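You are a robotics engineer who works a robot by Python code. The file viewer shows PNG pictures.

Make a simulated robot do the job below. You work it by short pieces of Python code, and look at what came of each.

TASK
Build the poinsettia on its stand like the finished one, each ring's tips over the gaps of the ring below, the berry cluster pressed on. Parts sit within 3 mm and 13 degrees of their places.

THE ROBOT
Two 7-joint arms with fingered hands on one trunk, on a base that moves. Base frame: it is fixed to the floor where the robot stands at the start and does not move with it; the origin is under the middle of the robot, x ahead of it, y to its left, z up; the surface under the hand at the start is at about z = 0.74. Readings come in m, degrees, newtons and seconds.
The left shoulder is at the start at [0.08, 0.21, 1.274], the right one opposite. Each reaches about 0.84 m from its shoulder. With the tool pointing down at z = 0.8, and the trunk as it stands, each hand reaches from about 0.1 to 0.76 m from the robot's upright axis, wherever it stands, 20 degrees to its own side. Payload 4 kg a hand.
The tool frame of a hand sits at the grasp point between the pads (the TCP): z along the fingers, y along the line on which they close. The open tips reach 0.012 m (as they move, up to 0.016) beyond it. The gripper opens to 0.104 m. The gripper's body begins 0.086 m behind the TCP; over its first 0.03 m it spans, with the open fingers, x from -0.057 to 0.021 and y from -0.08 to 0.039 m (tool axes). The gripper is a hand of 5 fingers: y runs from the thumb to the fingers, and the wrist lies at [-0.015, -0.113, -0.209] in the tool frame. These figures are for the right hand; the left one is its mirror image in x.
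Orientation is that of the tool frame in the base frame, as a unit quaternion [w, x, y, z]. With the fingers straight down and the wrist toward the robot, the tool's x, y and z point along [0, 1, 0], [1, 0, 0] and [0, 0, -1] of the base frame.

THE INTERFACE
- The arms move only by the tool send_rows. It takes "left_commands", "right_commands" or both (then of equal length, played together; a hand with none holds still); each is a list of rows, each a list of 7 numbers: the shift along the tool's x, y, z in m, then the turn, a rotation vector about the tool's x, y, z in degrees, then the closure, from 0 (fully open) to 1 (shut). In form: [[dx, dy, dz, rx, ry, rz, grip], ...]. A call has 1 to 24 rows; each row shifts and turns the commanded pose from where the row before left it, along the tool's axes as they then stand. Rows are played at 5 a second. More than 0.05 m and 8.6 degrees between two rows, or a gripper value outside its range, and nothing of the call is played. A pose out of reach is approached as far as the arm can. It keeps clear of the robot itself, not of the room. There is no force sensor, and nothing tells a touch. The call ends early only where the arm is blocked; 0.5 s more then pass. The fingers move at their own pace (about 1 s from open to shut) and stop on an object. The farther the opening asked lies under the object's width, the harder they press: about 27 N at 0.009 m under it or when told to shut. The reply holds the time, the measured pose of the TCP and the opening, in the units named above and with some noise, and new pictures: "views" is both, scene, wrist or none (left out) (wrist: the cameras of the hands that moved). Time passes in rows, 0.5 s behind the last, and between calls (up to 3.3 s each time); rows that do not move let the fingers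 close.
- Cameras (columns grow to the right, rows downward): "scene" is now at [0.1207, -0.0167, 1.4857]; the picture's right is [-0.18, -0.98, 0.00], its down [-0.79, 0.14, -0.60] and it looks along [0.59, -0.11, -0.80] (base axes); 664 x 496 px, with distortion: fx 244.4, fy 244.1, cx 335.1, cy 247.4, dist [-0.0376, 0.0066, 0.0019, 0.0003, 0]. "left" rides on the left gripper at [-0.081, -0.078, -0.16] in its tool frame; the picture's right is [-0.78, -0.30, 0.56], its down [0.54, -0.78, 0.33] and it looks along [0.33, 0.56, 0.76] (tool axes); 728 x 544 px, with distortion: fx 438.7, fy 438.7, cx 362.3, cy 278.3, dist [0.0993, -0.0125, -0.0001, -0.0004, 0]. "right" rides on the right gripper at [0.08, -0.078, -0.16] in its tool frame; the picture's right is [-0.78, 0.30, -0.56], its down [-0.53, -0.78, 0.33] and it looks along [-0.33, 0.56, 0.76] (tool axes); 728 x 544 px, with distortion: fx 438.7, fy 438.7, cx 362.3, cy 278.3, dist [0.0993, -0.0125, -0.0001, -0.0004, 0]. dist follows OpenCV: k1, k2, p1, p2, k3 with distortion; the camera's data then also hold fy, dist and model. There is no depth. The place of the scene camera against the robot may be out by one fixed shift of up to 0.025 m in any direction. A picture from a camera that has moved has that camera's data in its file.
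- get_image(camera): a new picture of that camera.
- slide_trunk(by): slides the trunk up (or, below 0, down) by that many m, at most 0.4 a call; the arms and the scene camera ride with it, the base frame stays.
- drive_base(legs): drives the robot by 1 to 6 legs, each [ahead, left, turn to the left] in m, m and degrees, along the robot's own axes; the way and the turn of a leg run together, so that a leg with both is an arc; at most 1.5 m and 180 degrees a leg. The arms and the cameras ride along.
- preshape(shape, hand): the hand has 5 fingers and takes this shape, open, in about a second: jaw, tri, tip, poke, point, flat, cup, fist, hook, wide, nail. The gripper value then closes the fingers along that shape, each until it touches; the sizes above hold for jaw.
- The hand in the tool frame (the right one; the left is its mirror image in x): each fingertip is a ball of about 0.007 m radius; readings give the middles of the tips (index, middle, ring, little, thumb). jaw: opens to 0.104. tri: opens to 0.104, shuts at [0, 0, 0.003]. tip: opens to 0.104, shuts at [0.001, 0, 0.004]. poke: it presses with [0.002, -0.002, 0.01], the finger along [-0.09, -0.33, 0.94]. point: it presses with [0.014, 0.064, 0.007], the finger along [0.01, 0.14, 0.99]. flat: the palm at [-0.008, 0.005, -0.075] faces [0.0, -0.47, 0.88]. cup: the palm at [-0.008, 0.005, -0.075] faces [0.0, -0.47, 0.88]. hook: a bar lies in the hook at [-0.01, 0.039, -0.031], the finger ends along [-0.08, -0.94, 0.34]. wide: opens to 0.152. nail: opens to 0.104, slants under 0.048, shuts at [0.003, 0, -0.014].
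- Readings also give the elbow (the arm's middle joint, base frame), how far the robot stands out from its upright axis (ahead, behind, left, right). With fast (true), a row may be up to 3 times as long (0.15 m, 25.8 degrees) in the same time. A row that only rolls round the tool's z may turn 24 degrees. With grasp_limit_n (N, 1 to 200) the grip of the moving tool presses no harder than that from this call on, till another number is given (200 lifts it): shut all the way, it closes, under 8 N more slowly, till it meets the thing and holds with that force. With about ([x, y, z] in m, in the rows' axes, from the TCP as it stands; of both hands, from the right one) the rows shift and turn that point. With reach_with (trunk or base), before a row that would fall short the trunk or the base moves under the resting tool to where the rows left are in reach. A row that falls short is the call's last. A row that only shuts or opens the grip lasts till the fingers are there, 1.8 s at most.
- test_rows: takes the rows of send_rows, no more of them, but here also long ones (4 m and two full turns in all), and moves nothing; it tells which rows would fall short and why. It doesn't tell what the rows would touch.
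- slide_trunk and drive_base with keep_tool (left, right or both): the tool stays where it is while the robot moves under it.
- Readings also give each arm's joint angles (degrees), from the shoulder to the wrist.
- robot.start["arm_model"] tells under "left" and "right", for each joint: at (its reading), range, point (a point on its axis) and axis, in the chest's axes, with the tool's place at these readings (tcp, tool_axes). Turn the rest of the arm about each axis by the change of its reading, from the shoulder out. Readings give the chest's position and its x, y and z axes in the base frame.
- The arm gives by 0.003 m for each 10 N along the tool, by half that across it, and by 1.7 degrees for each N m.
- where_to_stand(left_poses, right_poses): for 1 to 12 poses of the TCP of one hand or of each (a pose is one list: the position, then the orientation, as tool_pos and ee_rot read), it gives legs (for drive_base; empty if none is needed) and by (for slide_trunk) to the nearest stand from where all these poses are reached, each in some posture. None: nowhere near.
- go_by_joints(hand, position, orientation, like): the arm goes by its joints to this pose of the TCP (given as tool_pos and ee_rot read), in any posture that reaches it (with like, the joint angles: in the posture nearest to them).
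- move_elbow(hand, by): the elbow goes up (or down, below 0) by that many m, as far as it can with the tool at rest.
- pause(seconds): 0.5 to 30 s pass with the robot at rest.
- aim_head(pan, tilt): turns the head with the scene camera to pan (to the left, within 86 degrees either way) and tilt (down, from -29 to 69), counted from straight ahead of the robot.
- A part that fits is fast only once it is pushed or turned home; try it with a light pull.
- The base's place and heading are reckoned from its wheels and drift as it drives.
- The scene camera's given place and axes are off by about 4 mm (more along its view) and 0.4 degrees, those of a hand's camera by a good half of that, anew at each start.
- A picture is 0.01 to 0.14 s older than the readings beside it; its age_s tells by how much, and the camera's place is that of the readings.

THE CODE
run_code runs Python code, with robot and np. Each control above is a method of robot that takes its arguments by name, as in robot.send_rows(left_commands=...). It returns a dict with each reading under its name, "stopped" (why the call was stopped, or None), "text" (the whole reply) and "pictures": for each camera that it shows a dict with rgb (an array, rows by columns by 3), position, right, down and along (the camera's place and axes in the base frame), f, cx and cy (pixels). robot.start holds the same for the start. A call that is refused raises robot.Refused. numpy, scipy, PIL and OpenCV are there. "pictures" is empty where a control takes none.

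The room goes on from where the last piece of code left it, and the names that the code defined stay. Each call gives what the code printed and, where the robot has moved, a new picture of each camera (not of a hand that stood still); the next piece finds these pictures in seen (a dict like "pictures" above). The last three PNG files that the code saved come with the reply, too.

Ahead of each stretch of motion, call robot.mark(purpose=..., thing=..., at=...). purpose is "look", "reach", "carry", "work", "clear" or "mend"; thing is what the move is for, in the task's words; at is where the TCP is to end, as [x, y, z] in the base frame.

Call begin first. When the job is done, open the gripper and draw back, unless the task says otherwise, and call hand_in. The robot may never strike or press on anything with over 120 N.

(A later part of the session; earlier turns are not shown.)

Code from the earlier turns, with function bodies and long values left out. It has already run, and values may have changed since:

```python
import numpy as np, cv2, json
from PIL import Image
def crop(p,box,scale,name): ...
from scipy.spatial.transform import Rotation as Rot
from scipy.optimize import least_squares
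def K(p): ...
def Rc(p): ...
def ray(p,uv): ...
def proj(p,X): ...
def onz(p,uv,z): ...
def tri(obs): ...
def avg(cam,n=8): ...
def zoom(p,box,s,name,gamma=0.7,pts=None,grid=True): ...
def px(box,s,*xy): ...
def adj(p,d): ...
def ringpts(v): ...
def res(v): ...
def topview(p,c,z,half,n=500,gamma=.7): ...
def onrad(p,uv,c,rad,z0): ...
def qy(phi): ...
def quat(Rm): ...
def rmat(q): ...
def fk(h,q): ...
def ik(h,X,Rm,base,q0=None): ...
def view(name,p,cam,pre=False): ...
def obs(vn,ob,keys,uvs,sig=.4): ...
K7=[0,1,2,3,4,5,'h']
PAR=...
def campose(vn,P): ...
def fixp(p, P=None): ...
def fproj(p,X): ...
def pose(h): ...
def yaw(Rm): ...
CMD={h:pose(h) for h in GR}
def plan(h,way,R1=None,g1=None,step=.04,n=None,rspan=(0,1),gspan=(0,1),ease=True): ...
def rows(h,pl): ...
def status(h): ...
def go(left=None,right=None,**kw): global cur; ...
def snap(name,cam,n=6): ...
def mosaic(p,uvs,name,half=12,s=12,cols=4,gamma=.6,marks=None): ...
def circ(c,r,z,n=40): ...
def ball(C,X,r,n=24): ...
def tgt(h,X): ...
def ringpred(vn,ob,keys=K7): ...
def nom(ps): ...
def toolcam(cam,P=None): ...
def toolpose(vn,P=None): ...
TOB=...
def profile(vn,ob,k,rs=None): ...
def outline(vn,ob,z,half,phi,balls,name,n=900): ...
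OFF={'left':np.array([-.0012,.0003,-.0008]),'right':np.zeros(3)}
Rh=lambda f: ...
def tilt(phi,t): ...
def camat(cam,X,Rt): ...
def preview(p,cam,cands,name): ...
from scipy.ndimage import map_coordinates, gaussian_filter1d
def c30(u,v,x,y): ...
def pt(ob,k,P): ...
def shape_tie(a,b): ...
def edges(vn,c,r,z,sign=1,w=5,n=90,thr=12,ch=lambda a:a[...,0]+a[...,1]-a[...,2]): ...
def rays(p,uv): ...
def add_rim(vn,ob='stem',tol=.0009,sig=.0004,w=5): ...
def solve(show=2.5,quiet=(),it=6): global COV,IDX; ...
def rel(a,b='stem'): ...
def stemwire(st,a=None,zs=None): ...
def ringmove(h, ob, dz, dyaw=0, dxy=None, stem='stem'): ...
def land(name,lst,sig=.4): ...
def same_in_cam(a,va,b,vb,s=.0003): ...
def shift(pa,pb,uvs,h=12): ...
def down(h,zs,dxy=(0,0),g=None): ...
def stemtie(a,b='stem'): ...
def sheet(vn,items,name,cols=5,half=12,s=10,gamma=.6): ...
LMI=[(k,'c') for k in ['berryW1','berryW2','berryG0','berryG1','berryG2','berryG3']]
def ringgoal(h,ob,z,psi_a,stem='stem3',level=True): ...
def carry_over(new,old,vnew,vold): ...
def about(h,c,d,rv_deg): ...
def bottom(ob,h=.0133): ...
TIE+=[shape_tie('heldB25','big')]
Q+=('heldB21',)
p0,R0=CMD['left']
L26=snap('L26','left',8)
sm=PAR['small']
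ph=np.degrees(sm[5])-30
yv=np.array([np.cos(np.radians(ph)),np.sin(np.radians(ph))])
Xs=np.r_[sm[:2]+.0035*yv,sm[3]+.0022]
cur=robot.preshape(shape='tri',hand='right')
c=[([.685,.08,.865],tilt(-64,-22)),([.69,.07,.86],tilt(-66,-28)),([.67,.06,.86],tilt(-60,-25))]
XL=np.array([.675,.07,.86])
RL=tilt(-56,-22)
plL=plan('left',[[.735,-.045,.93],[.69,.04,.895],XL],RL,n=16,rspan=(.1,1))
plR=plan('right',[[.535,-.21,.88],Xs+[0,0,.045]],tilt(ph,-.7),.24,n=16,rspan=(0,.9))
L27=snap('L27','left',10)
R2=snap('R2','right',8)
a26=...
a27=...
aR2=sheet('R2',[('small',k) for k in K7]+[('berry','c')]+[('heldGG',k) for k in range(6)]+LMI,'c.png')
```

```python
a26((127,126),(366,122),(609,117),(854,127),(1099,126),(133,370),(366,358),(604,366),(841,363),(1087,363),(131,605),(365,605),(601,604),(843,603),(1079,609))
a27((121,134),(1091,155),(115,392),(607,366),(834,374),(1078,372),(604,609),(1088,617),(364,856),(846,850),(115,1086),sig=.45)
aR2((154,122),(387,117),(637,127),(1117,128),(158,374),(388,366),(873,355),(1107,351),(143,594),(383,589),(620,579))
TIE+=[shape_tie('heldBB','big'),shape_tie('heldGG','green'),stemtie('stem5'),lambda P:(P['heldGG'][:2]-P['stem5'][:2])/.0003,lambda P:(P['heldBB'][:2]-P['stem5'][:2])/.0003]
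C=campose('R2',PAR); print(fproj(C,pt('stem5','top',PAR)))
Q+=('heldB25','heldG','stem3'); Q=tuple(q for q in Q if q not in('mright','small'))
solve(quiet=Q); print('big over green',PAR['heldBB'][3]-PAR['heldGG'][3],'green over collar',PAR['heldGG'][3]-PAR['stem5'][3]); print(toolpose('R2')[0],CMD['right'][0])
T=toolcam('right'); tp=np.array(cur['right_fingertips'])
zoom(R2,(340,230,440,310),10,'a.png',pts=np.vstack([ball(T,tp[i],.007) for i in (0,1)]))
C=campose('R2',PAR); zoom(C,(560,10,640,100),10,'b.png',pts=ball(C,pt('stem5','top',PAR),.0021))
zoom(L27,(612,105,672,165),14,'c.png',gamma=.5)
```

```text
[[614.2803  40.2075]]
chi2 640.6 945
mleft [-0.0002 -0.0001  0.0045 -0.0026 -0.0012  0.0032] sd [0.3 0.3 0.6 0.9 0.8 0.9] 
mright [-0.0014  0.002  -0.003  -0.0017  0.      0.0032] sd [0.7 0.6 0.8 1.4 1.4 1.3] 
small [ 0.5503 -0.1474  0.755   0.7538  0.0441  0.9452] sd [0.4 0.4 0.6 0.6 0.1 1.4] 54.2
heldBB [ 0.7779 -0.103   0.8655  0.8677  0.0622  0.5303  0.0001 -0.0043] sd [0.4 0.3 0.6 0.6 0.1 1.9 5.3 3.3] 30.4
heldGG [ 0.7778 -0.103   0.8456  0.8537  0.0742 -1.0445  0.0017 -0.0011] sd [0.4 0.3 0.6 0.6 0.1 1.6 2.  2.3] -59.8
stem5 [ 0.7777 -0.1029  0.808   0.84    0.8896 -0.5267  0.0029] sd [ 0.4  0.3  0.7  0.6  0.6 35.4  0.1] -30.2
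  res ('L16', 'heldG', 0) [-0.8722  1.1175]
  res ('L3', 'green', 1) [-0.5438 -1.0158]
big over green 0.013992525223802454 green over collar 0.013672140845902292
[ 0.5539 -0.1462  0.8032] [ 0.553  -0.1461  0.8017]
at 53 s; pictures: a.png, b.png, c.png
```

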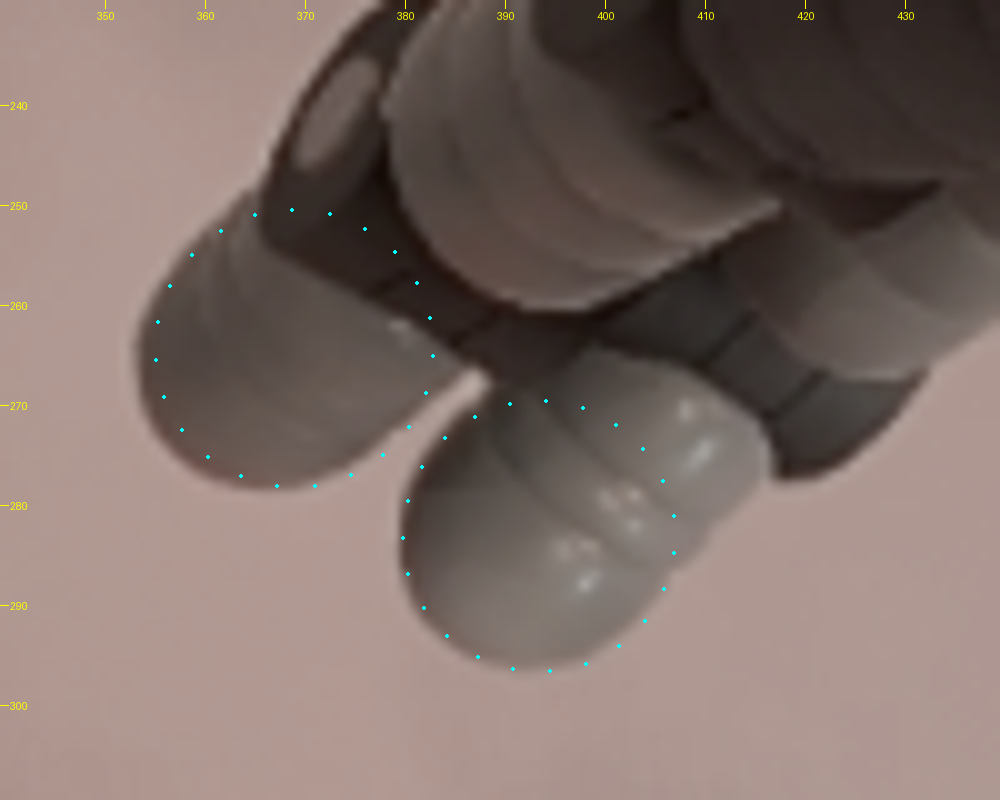

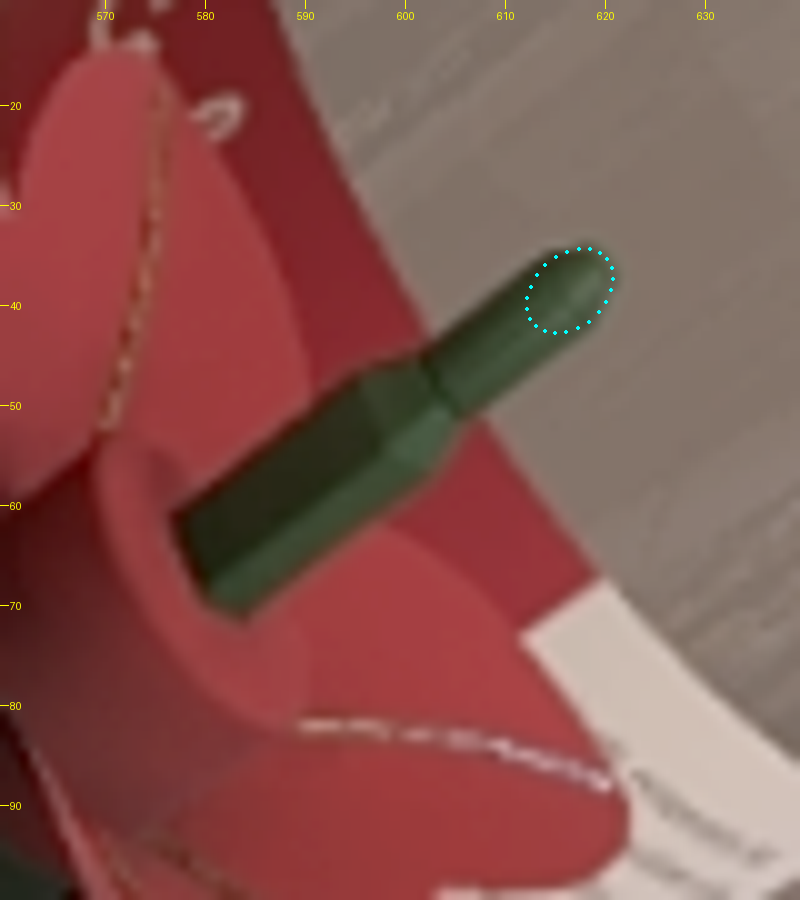

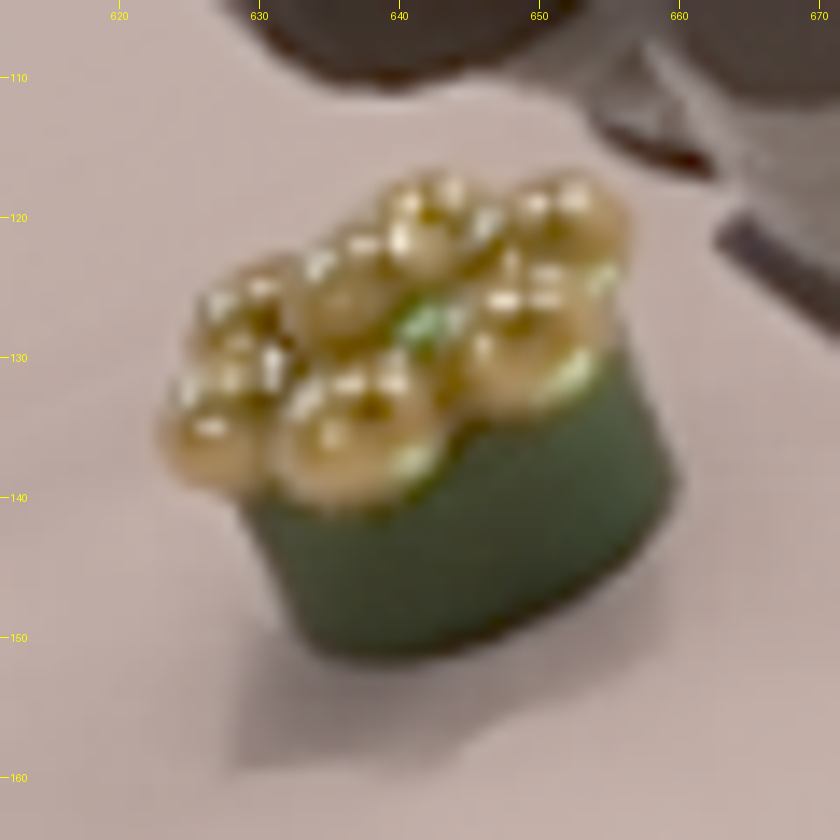

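```python
TOB+=[('right',list(tp[0]),(367.3,264.3),1.5),('right',list(tp[1]),(393,282.8),1.5)]
obs('R2','stem5',['top'],[(616.6,38.6)],.5)
OFF['right']=np.array([-.0003,-.0002,-.0017])
sm=PAR['small']; Xs=np.r_[sm[:2]+.0028*yv,sm[3]+.0022]
e=Xs+OFF['right']
go(right=plan('right',[e],n=4))
R3=snap('R3','right',4)
go(right=[(e,CMD['right'][1],1)],grasp_limit_n=10)
R4=snap('R4','right',4)
Image.fromarray(np.hstack([zoom(p,(240,240,460,500),3,None,gamma=.55) for p in (R3,R4)])).save('a.png')
```

```text
right t 54.1 pos [ 0.5511 -0.1465  0.7558] yaw 24.08 z [ 0.0105  0.0051 -0.9999] open 0.0781 cmd-meas [ 1.5  0.  -1.5] stopped None
   tips [[0.0079, 0.0473, 0.0038], [-0.0088, 0.0465, 0.0039], [-0.025, -0.007, -0.0542], [-0.0367, -0.0084, -0.0617], [-0.0002, -0.0469, 0.0035]] q [0.1, -11.4, -18.5, 93.1, 12.8, -47.5, -27.1] chest [0.2043, -0.0191, 1.274]
right t 55.4 pos [ 0.5507 -0.1469  0.7556] yaw 24.08 z [ 0.0105  0.0051 -0.9999] open 0.0506 cmd-meas [ 1.9  0.4 -1.3] stopped None
   tips [[0.009, 0.0343, 0.0039], [-0.0096, 0.0333, 0.0035], [-0.0248, -0.0067, -0.0573], [-0.0363, -0.0077, -0.0634], [0.0012, -0.0305, 0.0028]] q [0.2, -11.5, -18.4, 93.1, 12.9, -47.4, -27.3] chest [0.2042, -0.0191, 1.274]
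at 55 s; pictures: scene, right, a.png
```

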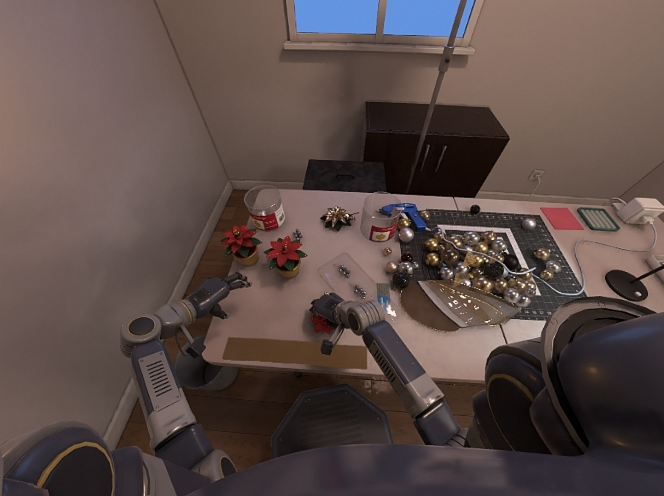

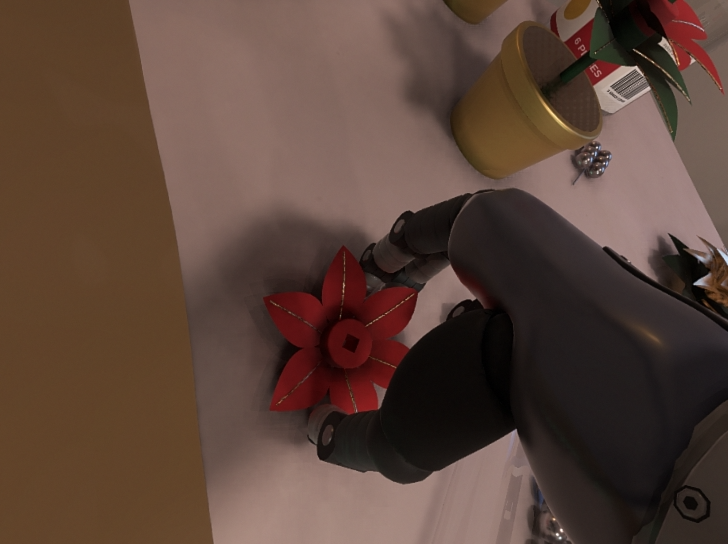

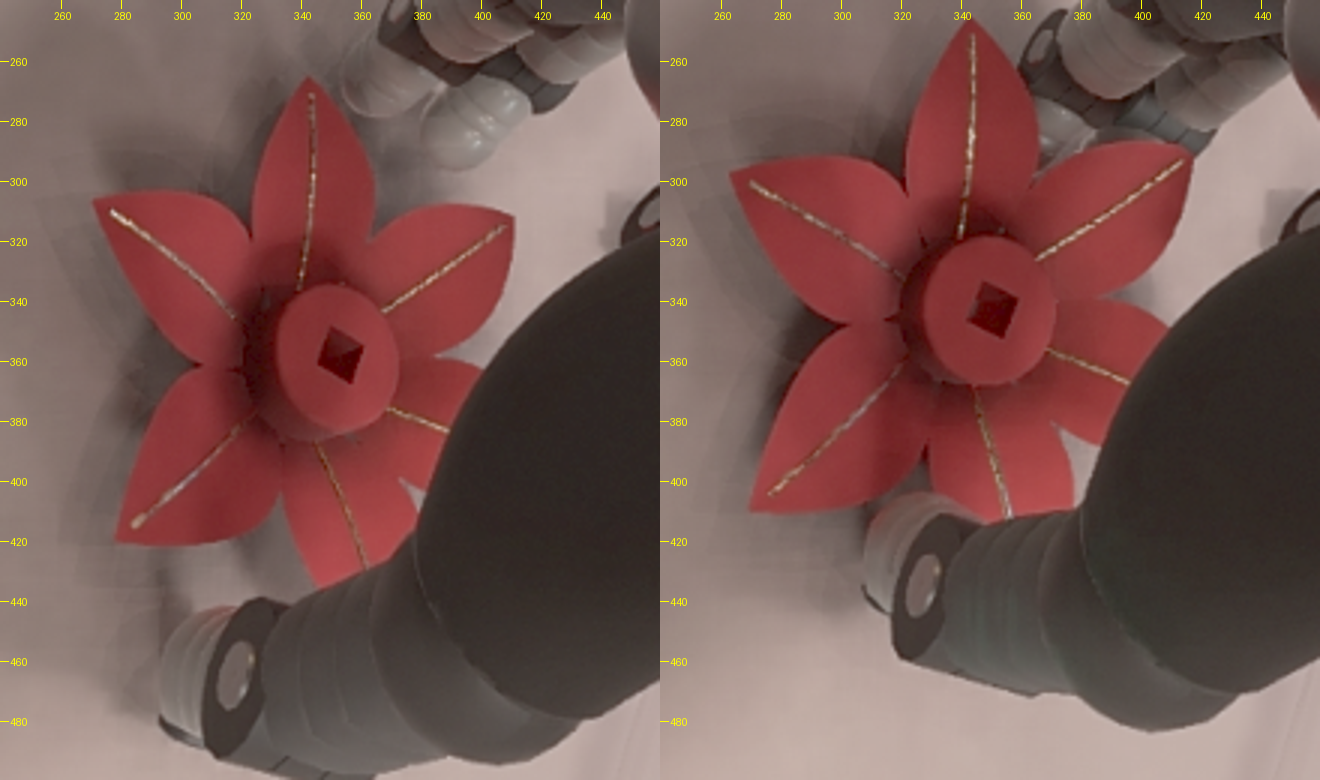

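```python
def pnp(p,cam,shape,keys,uvs,init=None):
    # ring pose in the tool frame; returns hub top, rotation
    T=toolcam(cam); v=PAR[shape]; M=np.array([[0,0,0] if k=='h' else [v[4]*np.cos(-k*np.pi/3),v[4]*np.sin(-k*np.pi/3),v[2]-v[3]] for k in keys])
    R0=qy(0).T@Rot.from_euler('z',init,degrees=True).as_matrix()
    f=lambda x:(fproj(T,x[:3]+M@(Rot.from_rotvec(x[3:]).as_matrix()@R0).T)-uvs).ravel()
    s=least_squares(f,np.zeros(6),x_scale=[.001]*3+[.01]*3); Rr=Rot.from_rotvec(s.x[3:]).as_matrix()@R0
    print('hub in tool',s.x[:3]*1000,'axis in tool',Rr[:,2],'rot deg',np.degrees(s.x[3:]),'res',np.abs(s.fun).max().round(2)); return s.x[:3],Rr
b3=(240,240)
pnp(R3,'right','small',[0,1,4,5,'h'],np.array(px(b3,3,(309,74),(516,216),(114,543),(91,199),(341,356))),30)
pnp(R4,'right','small',[0,1,4,5,'h'],np.array(px(b3,3,(971-660,15),(1196-660,146),(748-660,513),(728-660,172),(993-660,310))),30)
Lx=avg('left',4); zoom(Lx,(600,20,728,200),6,'a.png')
```

```text
hub in tool [ 0.3447 -2.8115  0.9698] axis in tool [-0.007   0.0098 -0.9999] rot deg [0.5598 0.3987 0.0273] res 0.27
hub in tool [ 4.9614  1.9426 -0.8391] axis in tool [ 0.0056 -0.2446 -0.9696] rot deg [-14.1397  -0.8467  -4.2064] res 0.66
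at 55 s; pictures: a.png
```

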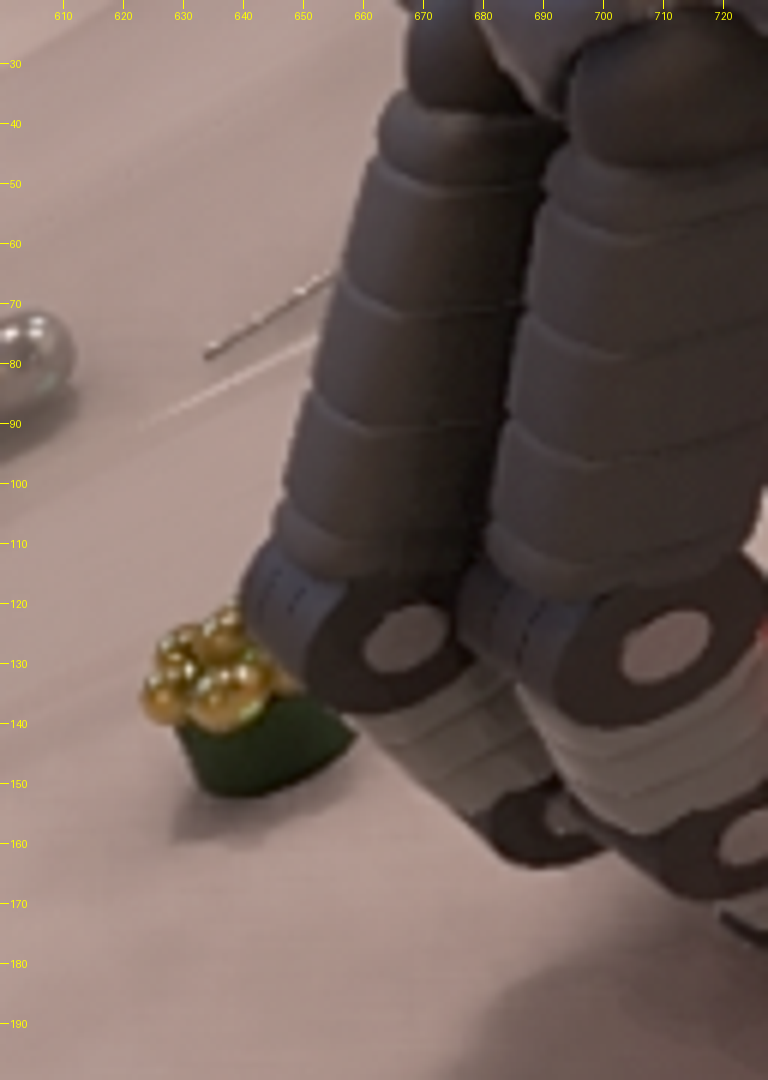

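```python
robot.mark(purpose="mend",thing="small red petal ring",at=[float(Xs[0]),float(Xs[1]),0.759])
e,R1=CMD['right']
go(right=[(e,R1,.5),(e,R1,.42),(e,R1,.34),(e+[0,0,.0015],R1,.28),(e+[0,0,.003],R1,.28)])
R5=snap('R5','right',6)
zoom(R5,(240,240,460,500),4,'a.png',gamma=.55)
```

```text
right t 57.9 pos [ 0.5521 -0.147   0.7585] yaw 24.08 z [ 0.0105  0.0051 -0.9999] open 0.0776 cmd-meas [ 0.5  0.5 -1.2] stopped None
   tips [[0.0074, 0.0446, 0.0044], [-0.0089, 0.044, 0.0037], [-0.0247, -0.0072, -0.0552], [-0.0361, -0.0079, -0.0613], [0.0005, -0.046, 0.0043]] q [0.1, -11.4, -18.5, 93.7, 12.7, -48.0, -27.0] chest [0.2043, -0.0191, 1.274]
at 58 s; pictures: scene, right, a.png
```

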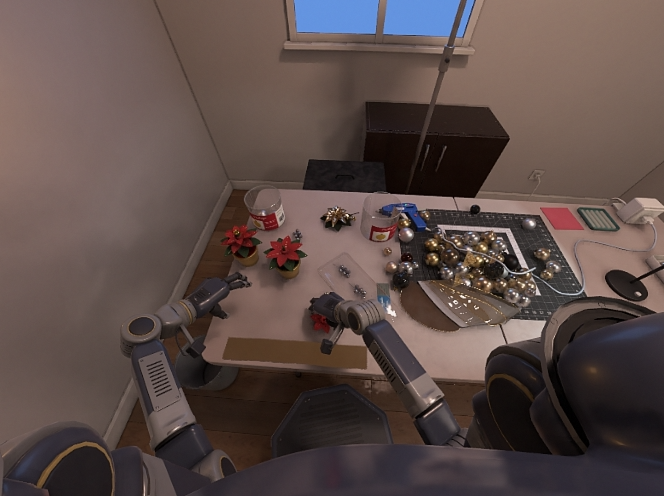

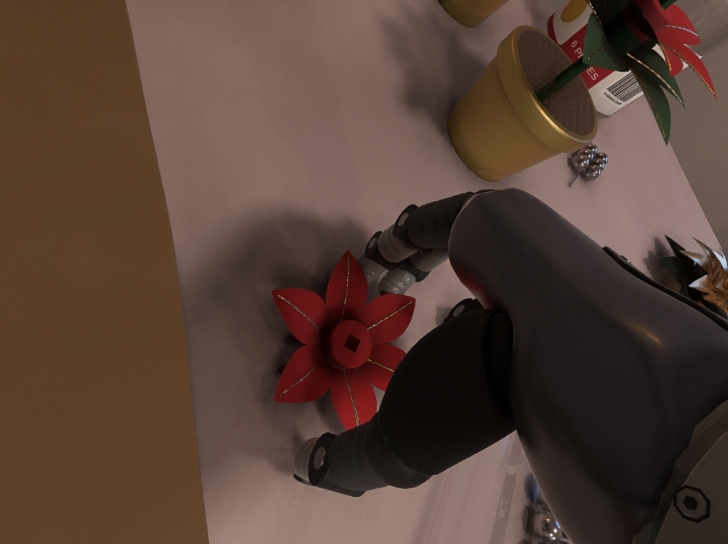

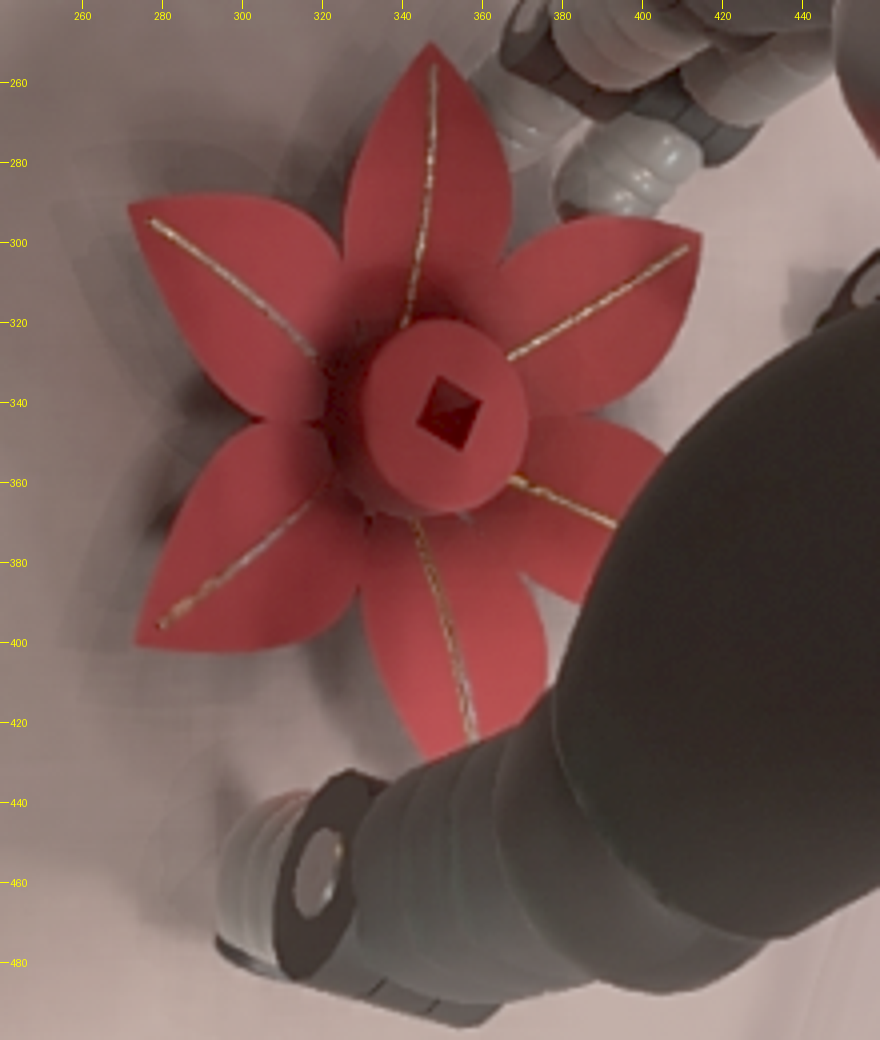

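```python
hub5,R5r=pnp(R5,'right','small',[0,1,4,5,'h'],np.array(px(b3,4,(432,39),(704,233),(133,647),(127,204),(449,413))),30)
# petal edge heights from several views of the ring where it first lay
def edgefit(vns):
    v=PAR['small']; out=[]
    for r in (.026,.030,.034,.038):
        best=None
        rows_=[]
        for vn,ks in vns:
            C=campose(vn,PAR); red=C['rgb'][...,0].astype(float)/(C['rgb'].sum(2)+1.)
            for k in ks:
                a=v[5]-k*np.pi/3; u=np.array([np.cos(a),np.sin(a),0]); w=np.array([-np.sin(a),np.cos(a),0])
                for sg in (1,-1):
                    ws=np.arange(0.002,.016,.0001); vals=[]
                    for z in (-.002,.004):
                        uv=fproj(C,np.array([v[0],v[1],v[3]+z])+r*u+sg*ws[:,None]*w); p=map_coordinates(red,[uv[:,1],uv[:,0]],order=1)
                        i=np.where((p[:-1]>.52)&(p[1:]<=.52))[0]; vals.append(ws[i[0]] if len(i) else np.nan)
                    if np.all(np.isfinite(vals)): rows_.append(vals)
        A=np.array(rows_); sl=(A[:,1]-A[:,0])/.006; f=lambda x:(A[:,0]+sl*(x[1]+.002)-x[0])*1000
        s=least_squares(f,[.008,0],loss='soft_l1',f_scale=.3,x_scale=.001); print(r,'half width, height',s.x*1000,len(A),np.median(abs(s.fun)))
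edgefit([('L16',range(6)),('L18',range(6)),('R2',[0,1,2,4,5]),('R0',range(6))])
```

```text
hub in tool [2.2521 4.4517 3.4246] axis in tool [-0.011  -0.1251 -0.9921] rot deg [-7.1862  0.6607  0.4248] res 0.3
0.026 half width, height [11.4134 -2.2742] 45 0.42503405676453354
0.03 half width, height [ 9.9608 -0.3329] 45 0.38286521409080543
0.034 half width, height [7.8789 0.7118] 46 0.28842337422196584
0.038 half width, height [5.2611 0.9652] 44 0.22877073959321273
at 58 s; pictures: none, as the robot has not moved
```

```python
e,R1=CMD['right']; e2=e+qy(ph)@np.array([.0022,.0088,0]); R2_=tilt(ph,-2.1)
go(right=plan('right',[e2],R2_,n=3))
R6=snap('R6','right',6)
zoom(R6,(240,240,460,500),4,'a.png',gamma=.55)
```

```text
right t 59.0 pos [ 0.5593 -0.1408  0.7584] yaw 24.08 z [ 0.0276  0.0131 -0.9995] open 0.0776 cmd-meas [ 0.4 -0.1 -1.1] stopped None
   tips [[0.0074, 0.0446, 0.0044], [-0.0089, 0.044, 0.0037], [-0.0247, -0.0072, -0.0552], [-0.0361, -0.0079, -0.0613], [0.0005, -0.046, 0.0043]] q [-0.2, -10.5, -19.3, 92.5, 12.6, -46.3, -26.1] chest [0.2043, -0.0191, 1.274]
at 59 s; pictures: scene, right, a.png
```

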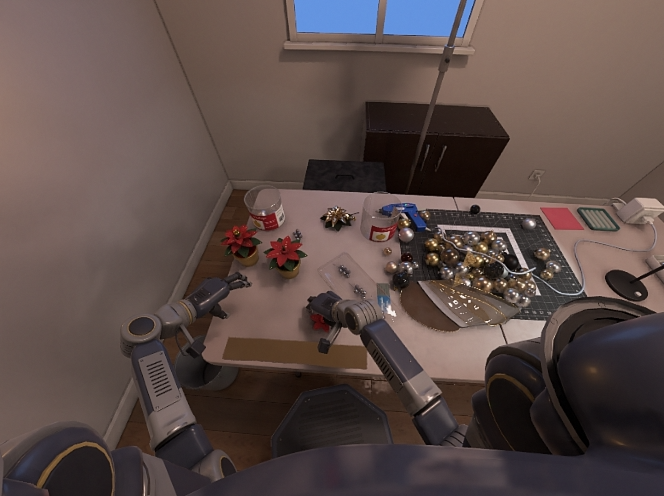

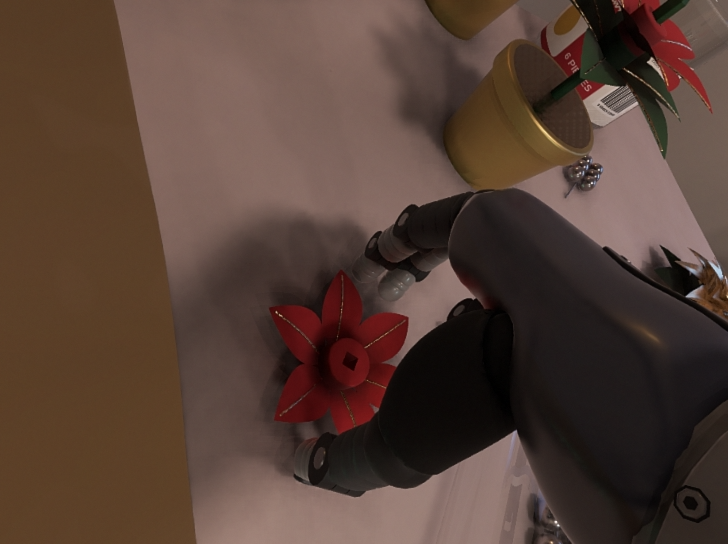

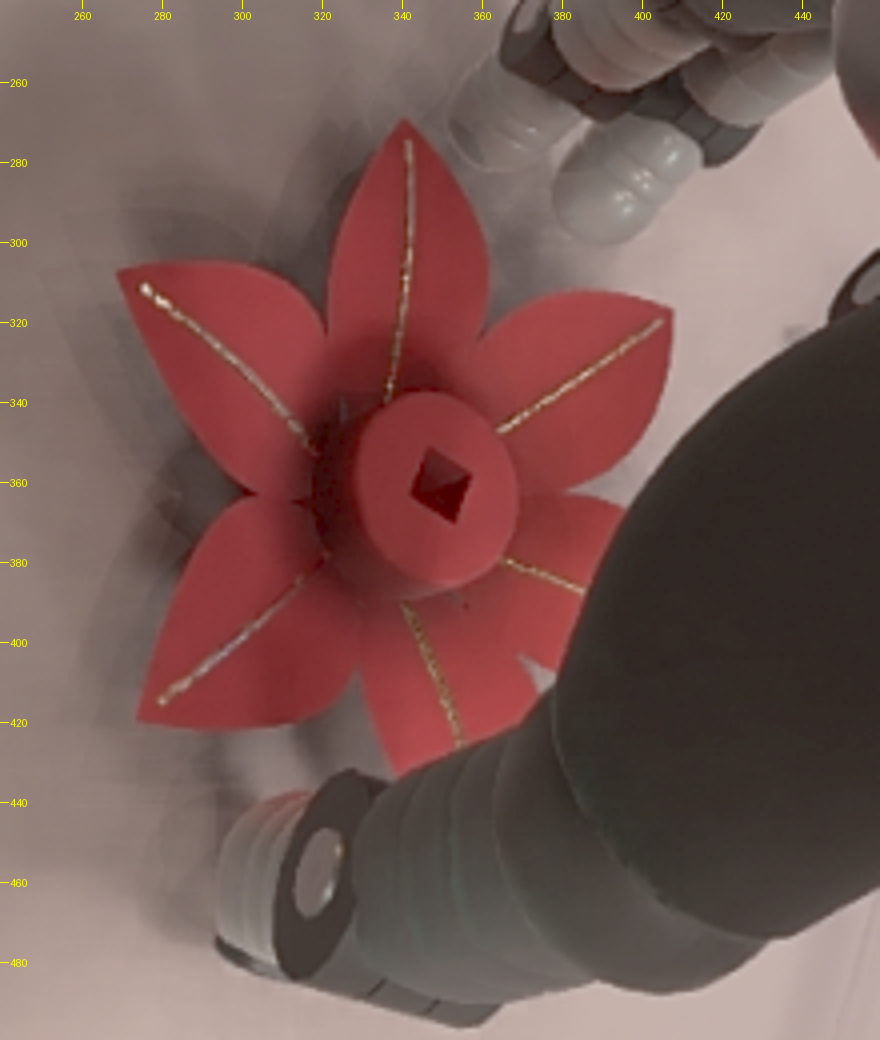

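```python
hub6,R6r=pnp(R6,'right','small',[0,1,4,5,'h'],np.array(px(b3,4,(405,116),(675,310),(135,722),(115,270),(441,485))),30)
e,R1=CMD['right']
go(right=[(e,R1,1)],grasp_limit_n=6)
R7=snap('R7','right',6)
zoom(R7,(240,240,460,500),4,'a.png',gamma=.55)
```

```text
hub in tool [ 0.0534 -3.421   3.9364] axis in tool [-0.0066  0.0297 -0.9995] rot deg [1.7091 0.3538 1.6852] res 0.12
right t 60.7 pos [ 0.558  -0.1405  0.7587] yaw 24.08 z [ 0.0276  0.0131 -0.9995] open 0.0575 cmd-meas [ 1.7 -0.4 -1.4] stopped None
   tips [[0.0076, 0.0325, 0.0033], [-0.0079, 0.0316, 0.0039], [-0.0242, -0.0069, -0.0604], [-0.0364, -0.0069, -0.0665], [-0.0002, -0.0403, 0.0029]] q [-0.1, -10.6, -19.2, 92.7, 12.6, -46.4, -26.2] chest [0.2043, -0.0191, 1.274]
at 61 s; pictures: scene, right, a.png
```

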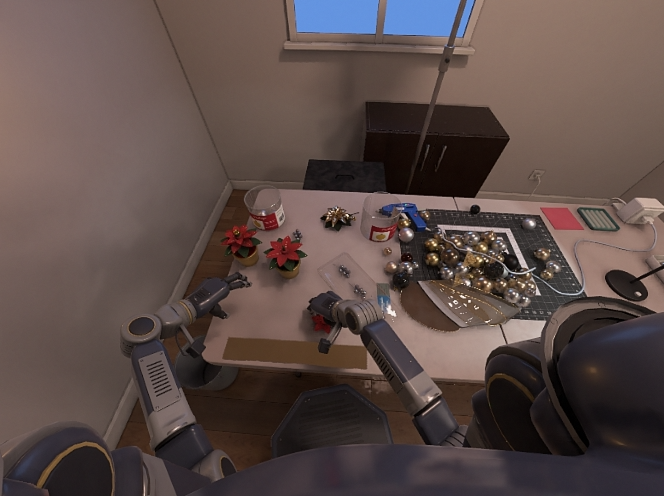

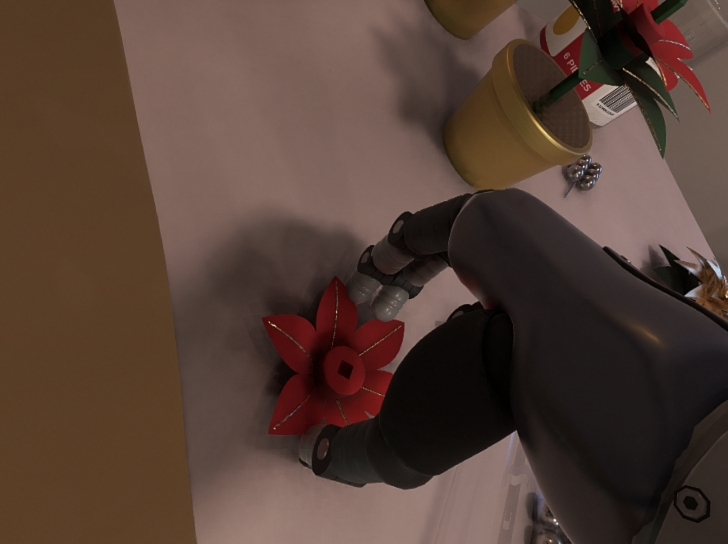

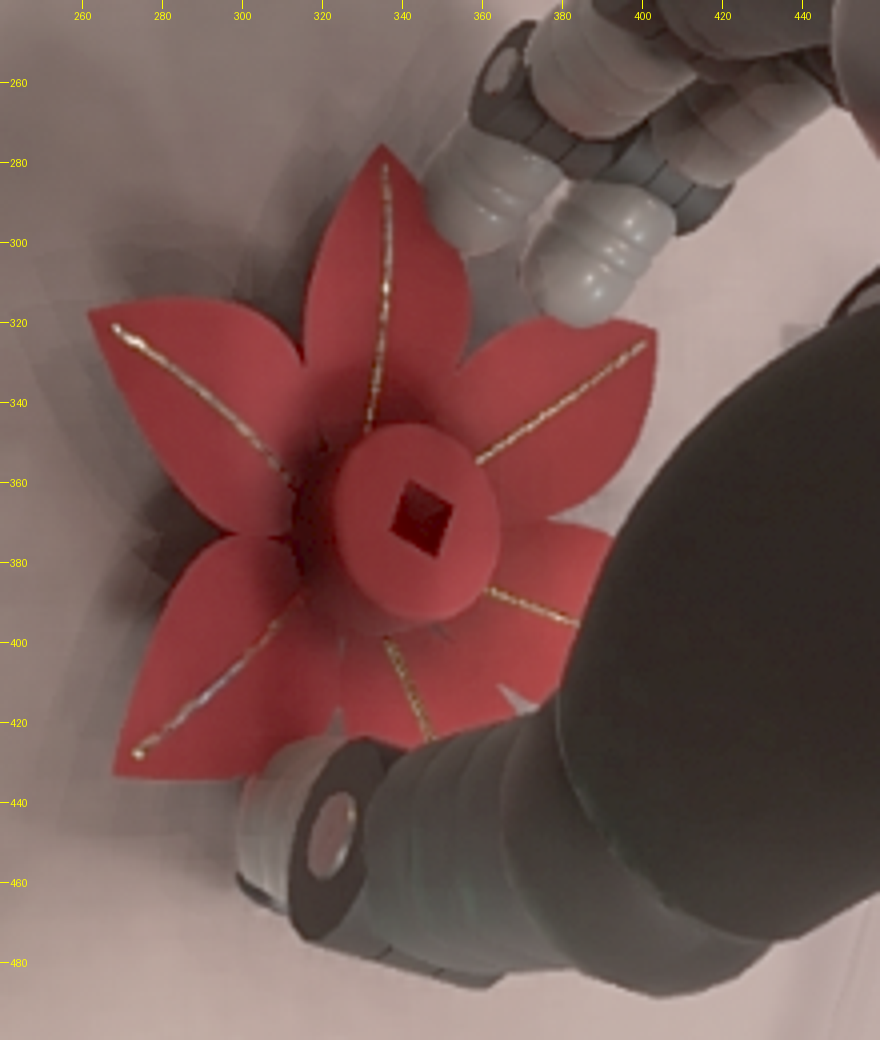

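```python
pnp(R7,'right','small',[0,1,4,5,'h'],np.array(px(b3,4,(381,141),(658,328),(112,776),(86,311),(422,518))),30)
robot.mark(purpose="carry",thing="small red petal ring",at=[0.784,-0.107,0.885])
e,R1=CMD['right']
go(right=[(e+[0,0,z],R1,1) for z in (.004,.012,.024,.036)])
R8=snap('R8','right',8)
print(shift(R7,R8,[(335,284),(395,326),(275,425),(269,322),(345,369)]))
zoom(R8,(240,240,460,500),4,'a.png',gamma=.55)
```

```text
hub in tool [ 0.6549 -7.6709  4.4817] axis in tool [-0.0078  0.0204 -0.9998] rot deg [1.1692 0.4459 0.2799] res 0.17
right t 62.1 pos [ 0.5595 -0.1419  0.7946] yaw 24.08 z [ 0.0276  0.0131 -0.9995] open 0.0553 cmd-meas [ 0.2  1.  -1.3] stopped None
   tips [[0.0085, 0.0311, 0.0047], [-0.0088, 0.031, 0.0048], [-0.0255, -0.005, -0.065], [-0.0369, -0.0045, -0.071], [-0.0005, -0.0415, 0.0033]] q [-0.3, -10.7, -19.4, 99.7, 11.1, -53.1, -23.8] chest [0.2043, -0.0191, 1.274]
[(0.25, 1.625, 0.66), (0.625, 0.75, 0.96), (1.75, 1.125, 0.71), (0.875, 1.375, 0.62), (0.875, 1.0, 0.99)]
at 62 s; pictures: scene, right, a.png
```

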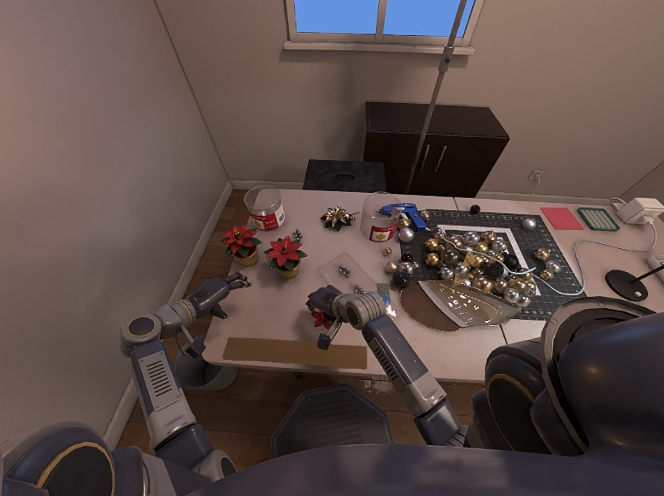

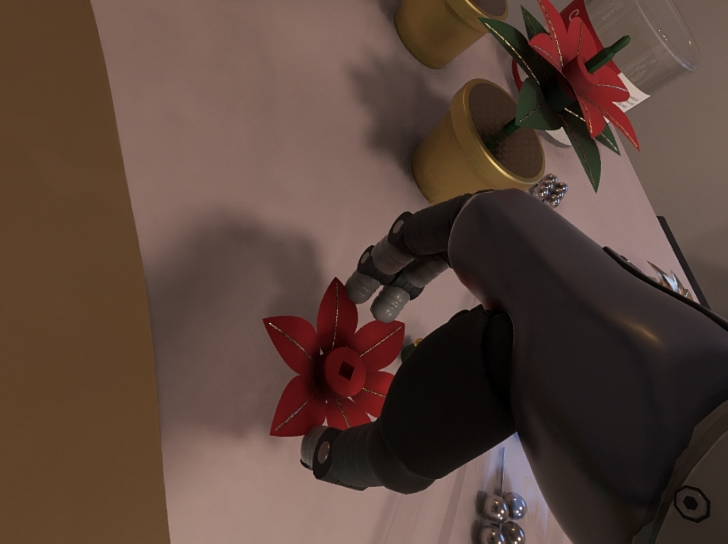

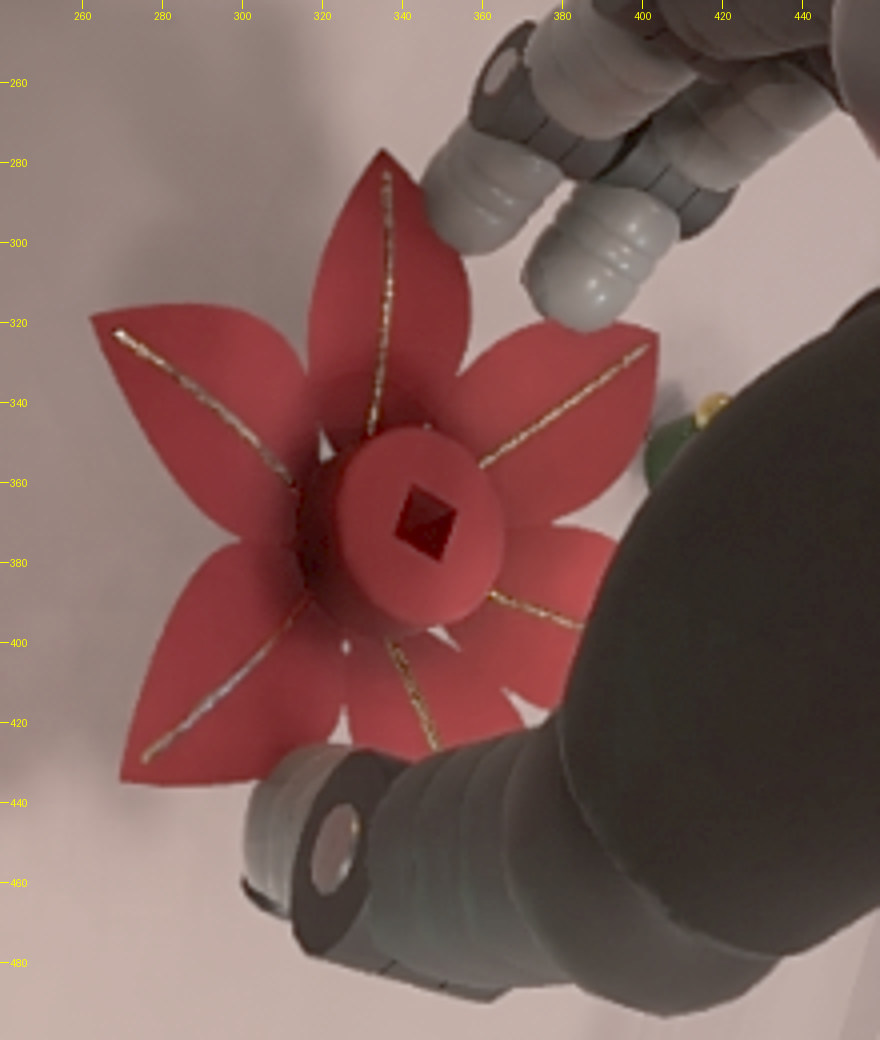

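```python
hub8,R8r=pnp(R8,'right','small',[0,1,4,5,'h'],np.array(px(b3,4,(382,146),(660,332),(119,781),(88,316),(426,522))),30)
def setheld(name,shape,pp,Rt,hub,Rr):
    v=PAR[shape]; H=pp+Rt@hub; Rw=Rt@Rr; n=Rw[:,2]; tv=np.array([-n[1],n[0],0]); Ry=Rot.from_rotvec(-tv).as_matrix()@Rw
    PAR[name]=np.array([H[0],H[1],H[2]-(v[3]-v[2]),H[2],v[4],np.arctan2(Ry[1,0],Ry[0,0]),tv[0],tv[1]]); print(name,PAR[name],np.degrees(PAR[name][5:]))
OFF['right']=np.array([.0004,0,-.0013])
setheld('heldS','small',CMD['right'][0]-OFF['right'],R8['tool'][1],hub8,R8r)
e,R1=ringgoal('right','heldS',.9115,0.3,stem='stem5'); del PAR['heldS']; p0=CMD['right'][0]; print(e,yaw(R1),R1[:,2])
pl=plan('right',[p0+[.015,.002,.06],[.64,-.128,.916],[.73,-.115,.93],e],R1,step=.035,rspan=(.1,.85))
print(robot.test_rows(right_commands=rows('right',pl))['text'])
go(right=pl)
R9=snap('R9','right',8); L28=snap('L28','left',10); PAR['vR9']=np.zeros(6); PAR['vL28']=PAR['vL27'].copy()
setheld('heldS9','small',*toolpose('R9'),hub8,R8r)
aR9=sheet('R9',[('heldS9',k) for k in (0,1,4,5,'h')]+[('heldBB',k) for k in range(6)]+[('heldGG',k) for k in range(6)]+LMI+[('fin',k) for k in range(6)],'a.png')
zoom(L28,(280,60,460,240),6,'b.png',gamma=.55)
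```

```text
hub in tool [ 0.2073 -8.0244  4.0279] axis in tool [-0.0004  0.0357 -0.9994] rot deg [2.0465 0.0188 0.2359] res 0.23
heldS [ 0.552  -0.1439  0.7915  0.7904  0.0441  0.9398 -0.0011  0.0052] [53.8471 -0.0628  0.298 ]
[ 0.7848 -0.107   0.9145] -29.427680253509287 [ 0.0359 -0.0215 -0.9991]
every row is in reach
right fingertips at the last pose, as now bent (base frame): [[0.815, -0.115, 0.912], [0.807, -0.13, 0.912], [0.765, -0.125, 0.98], [0.759, -0.135, 0.986], [0.748, -0.087, 0.91]]
right t 65.3 pos [ 0.7839 -0.1065  0.9149] yaw -29.33 z [ 0.0354 -0.021  -0.9992] open 0.0553 cmd-meas [ 0.9 -0.5 -0.4] stopped None
   tips [[0.0085, 0.0311, 0.0047], [-0.0088, 0.031, 0.0048], [-0.0255, -0.005, -0.065], [-0.0369, -0.0045, -0.071], [-0.0003, -0.0404, 0.0035]] q [-23.1, 44.4, -26.7, 59.8, -15.9, -80.9, 61.2] chest [0.2054, -0.019, 1.274]
heldS9 [ 0.7787 -0.1023  0.9102  0.909   0.0441  0.0077 -0.0042 -0.0066] [ 0.4422 -0.2415 -0.3798]
R9 [(0, ('heldS9', 0)), (1, ('heldS9', 1)), (2, ('heldS9', 4)), (3, ('heldS9', 5)), (4, ('heldS9', 'h')), (5, ('heldBB', 0)), (6, ('heldBB', 1)), (7, ('heldBB', 2)), (8, ('heldBB', 3)), (9, ('heldBB', 4)), (10, ('heldBB', 5)), (11, ('heldGG', 0)), (12, ('heldGG', 1)), (13, ('heldGG', 3)), (14, ('heldGG', 4)), (15, ('heldGG', 5)), (16, ('berryW1', 'c')), (17, ('berryW2', 'c')), (18, ('berryG0', 'c')), (19, ('berryG1', 'c')), (20, ('berryG2', 'c')), (21, ('berryG3', 'c')), (22, ('fin', 0)), (23, ('fin', 1)), (24, ('fin', 2))]
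at 65 s; pictures: scene, right, a.png, b.png
```

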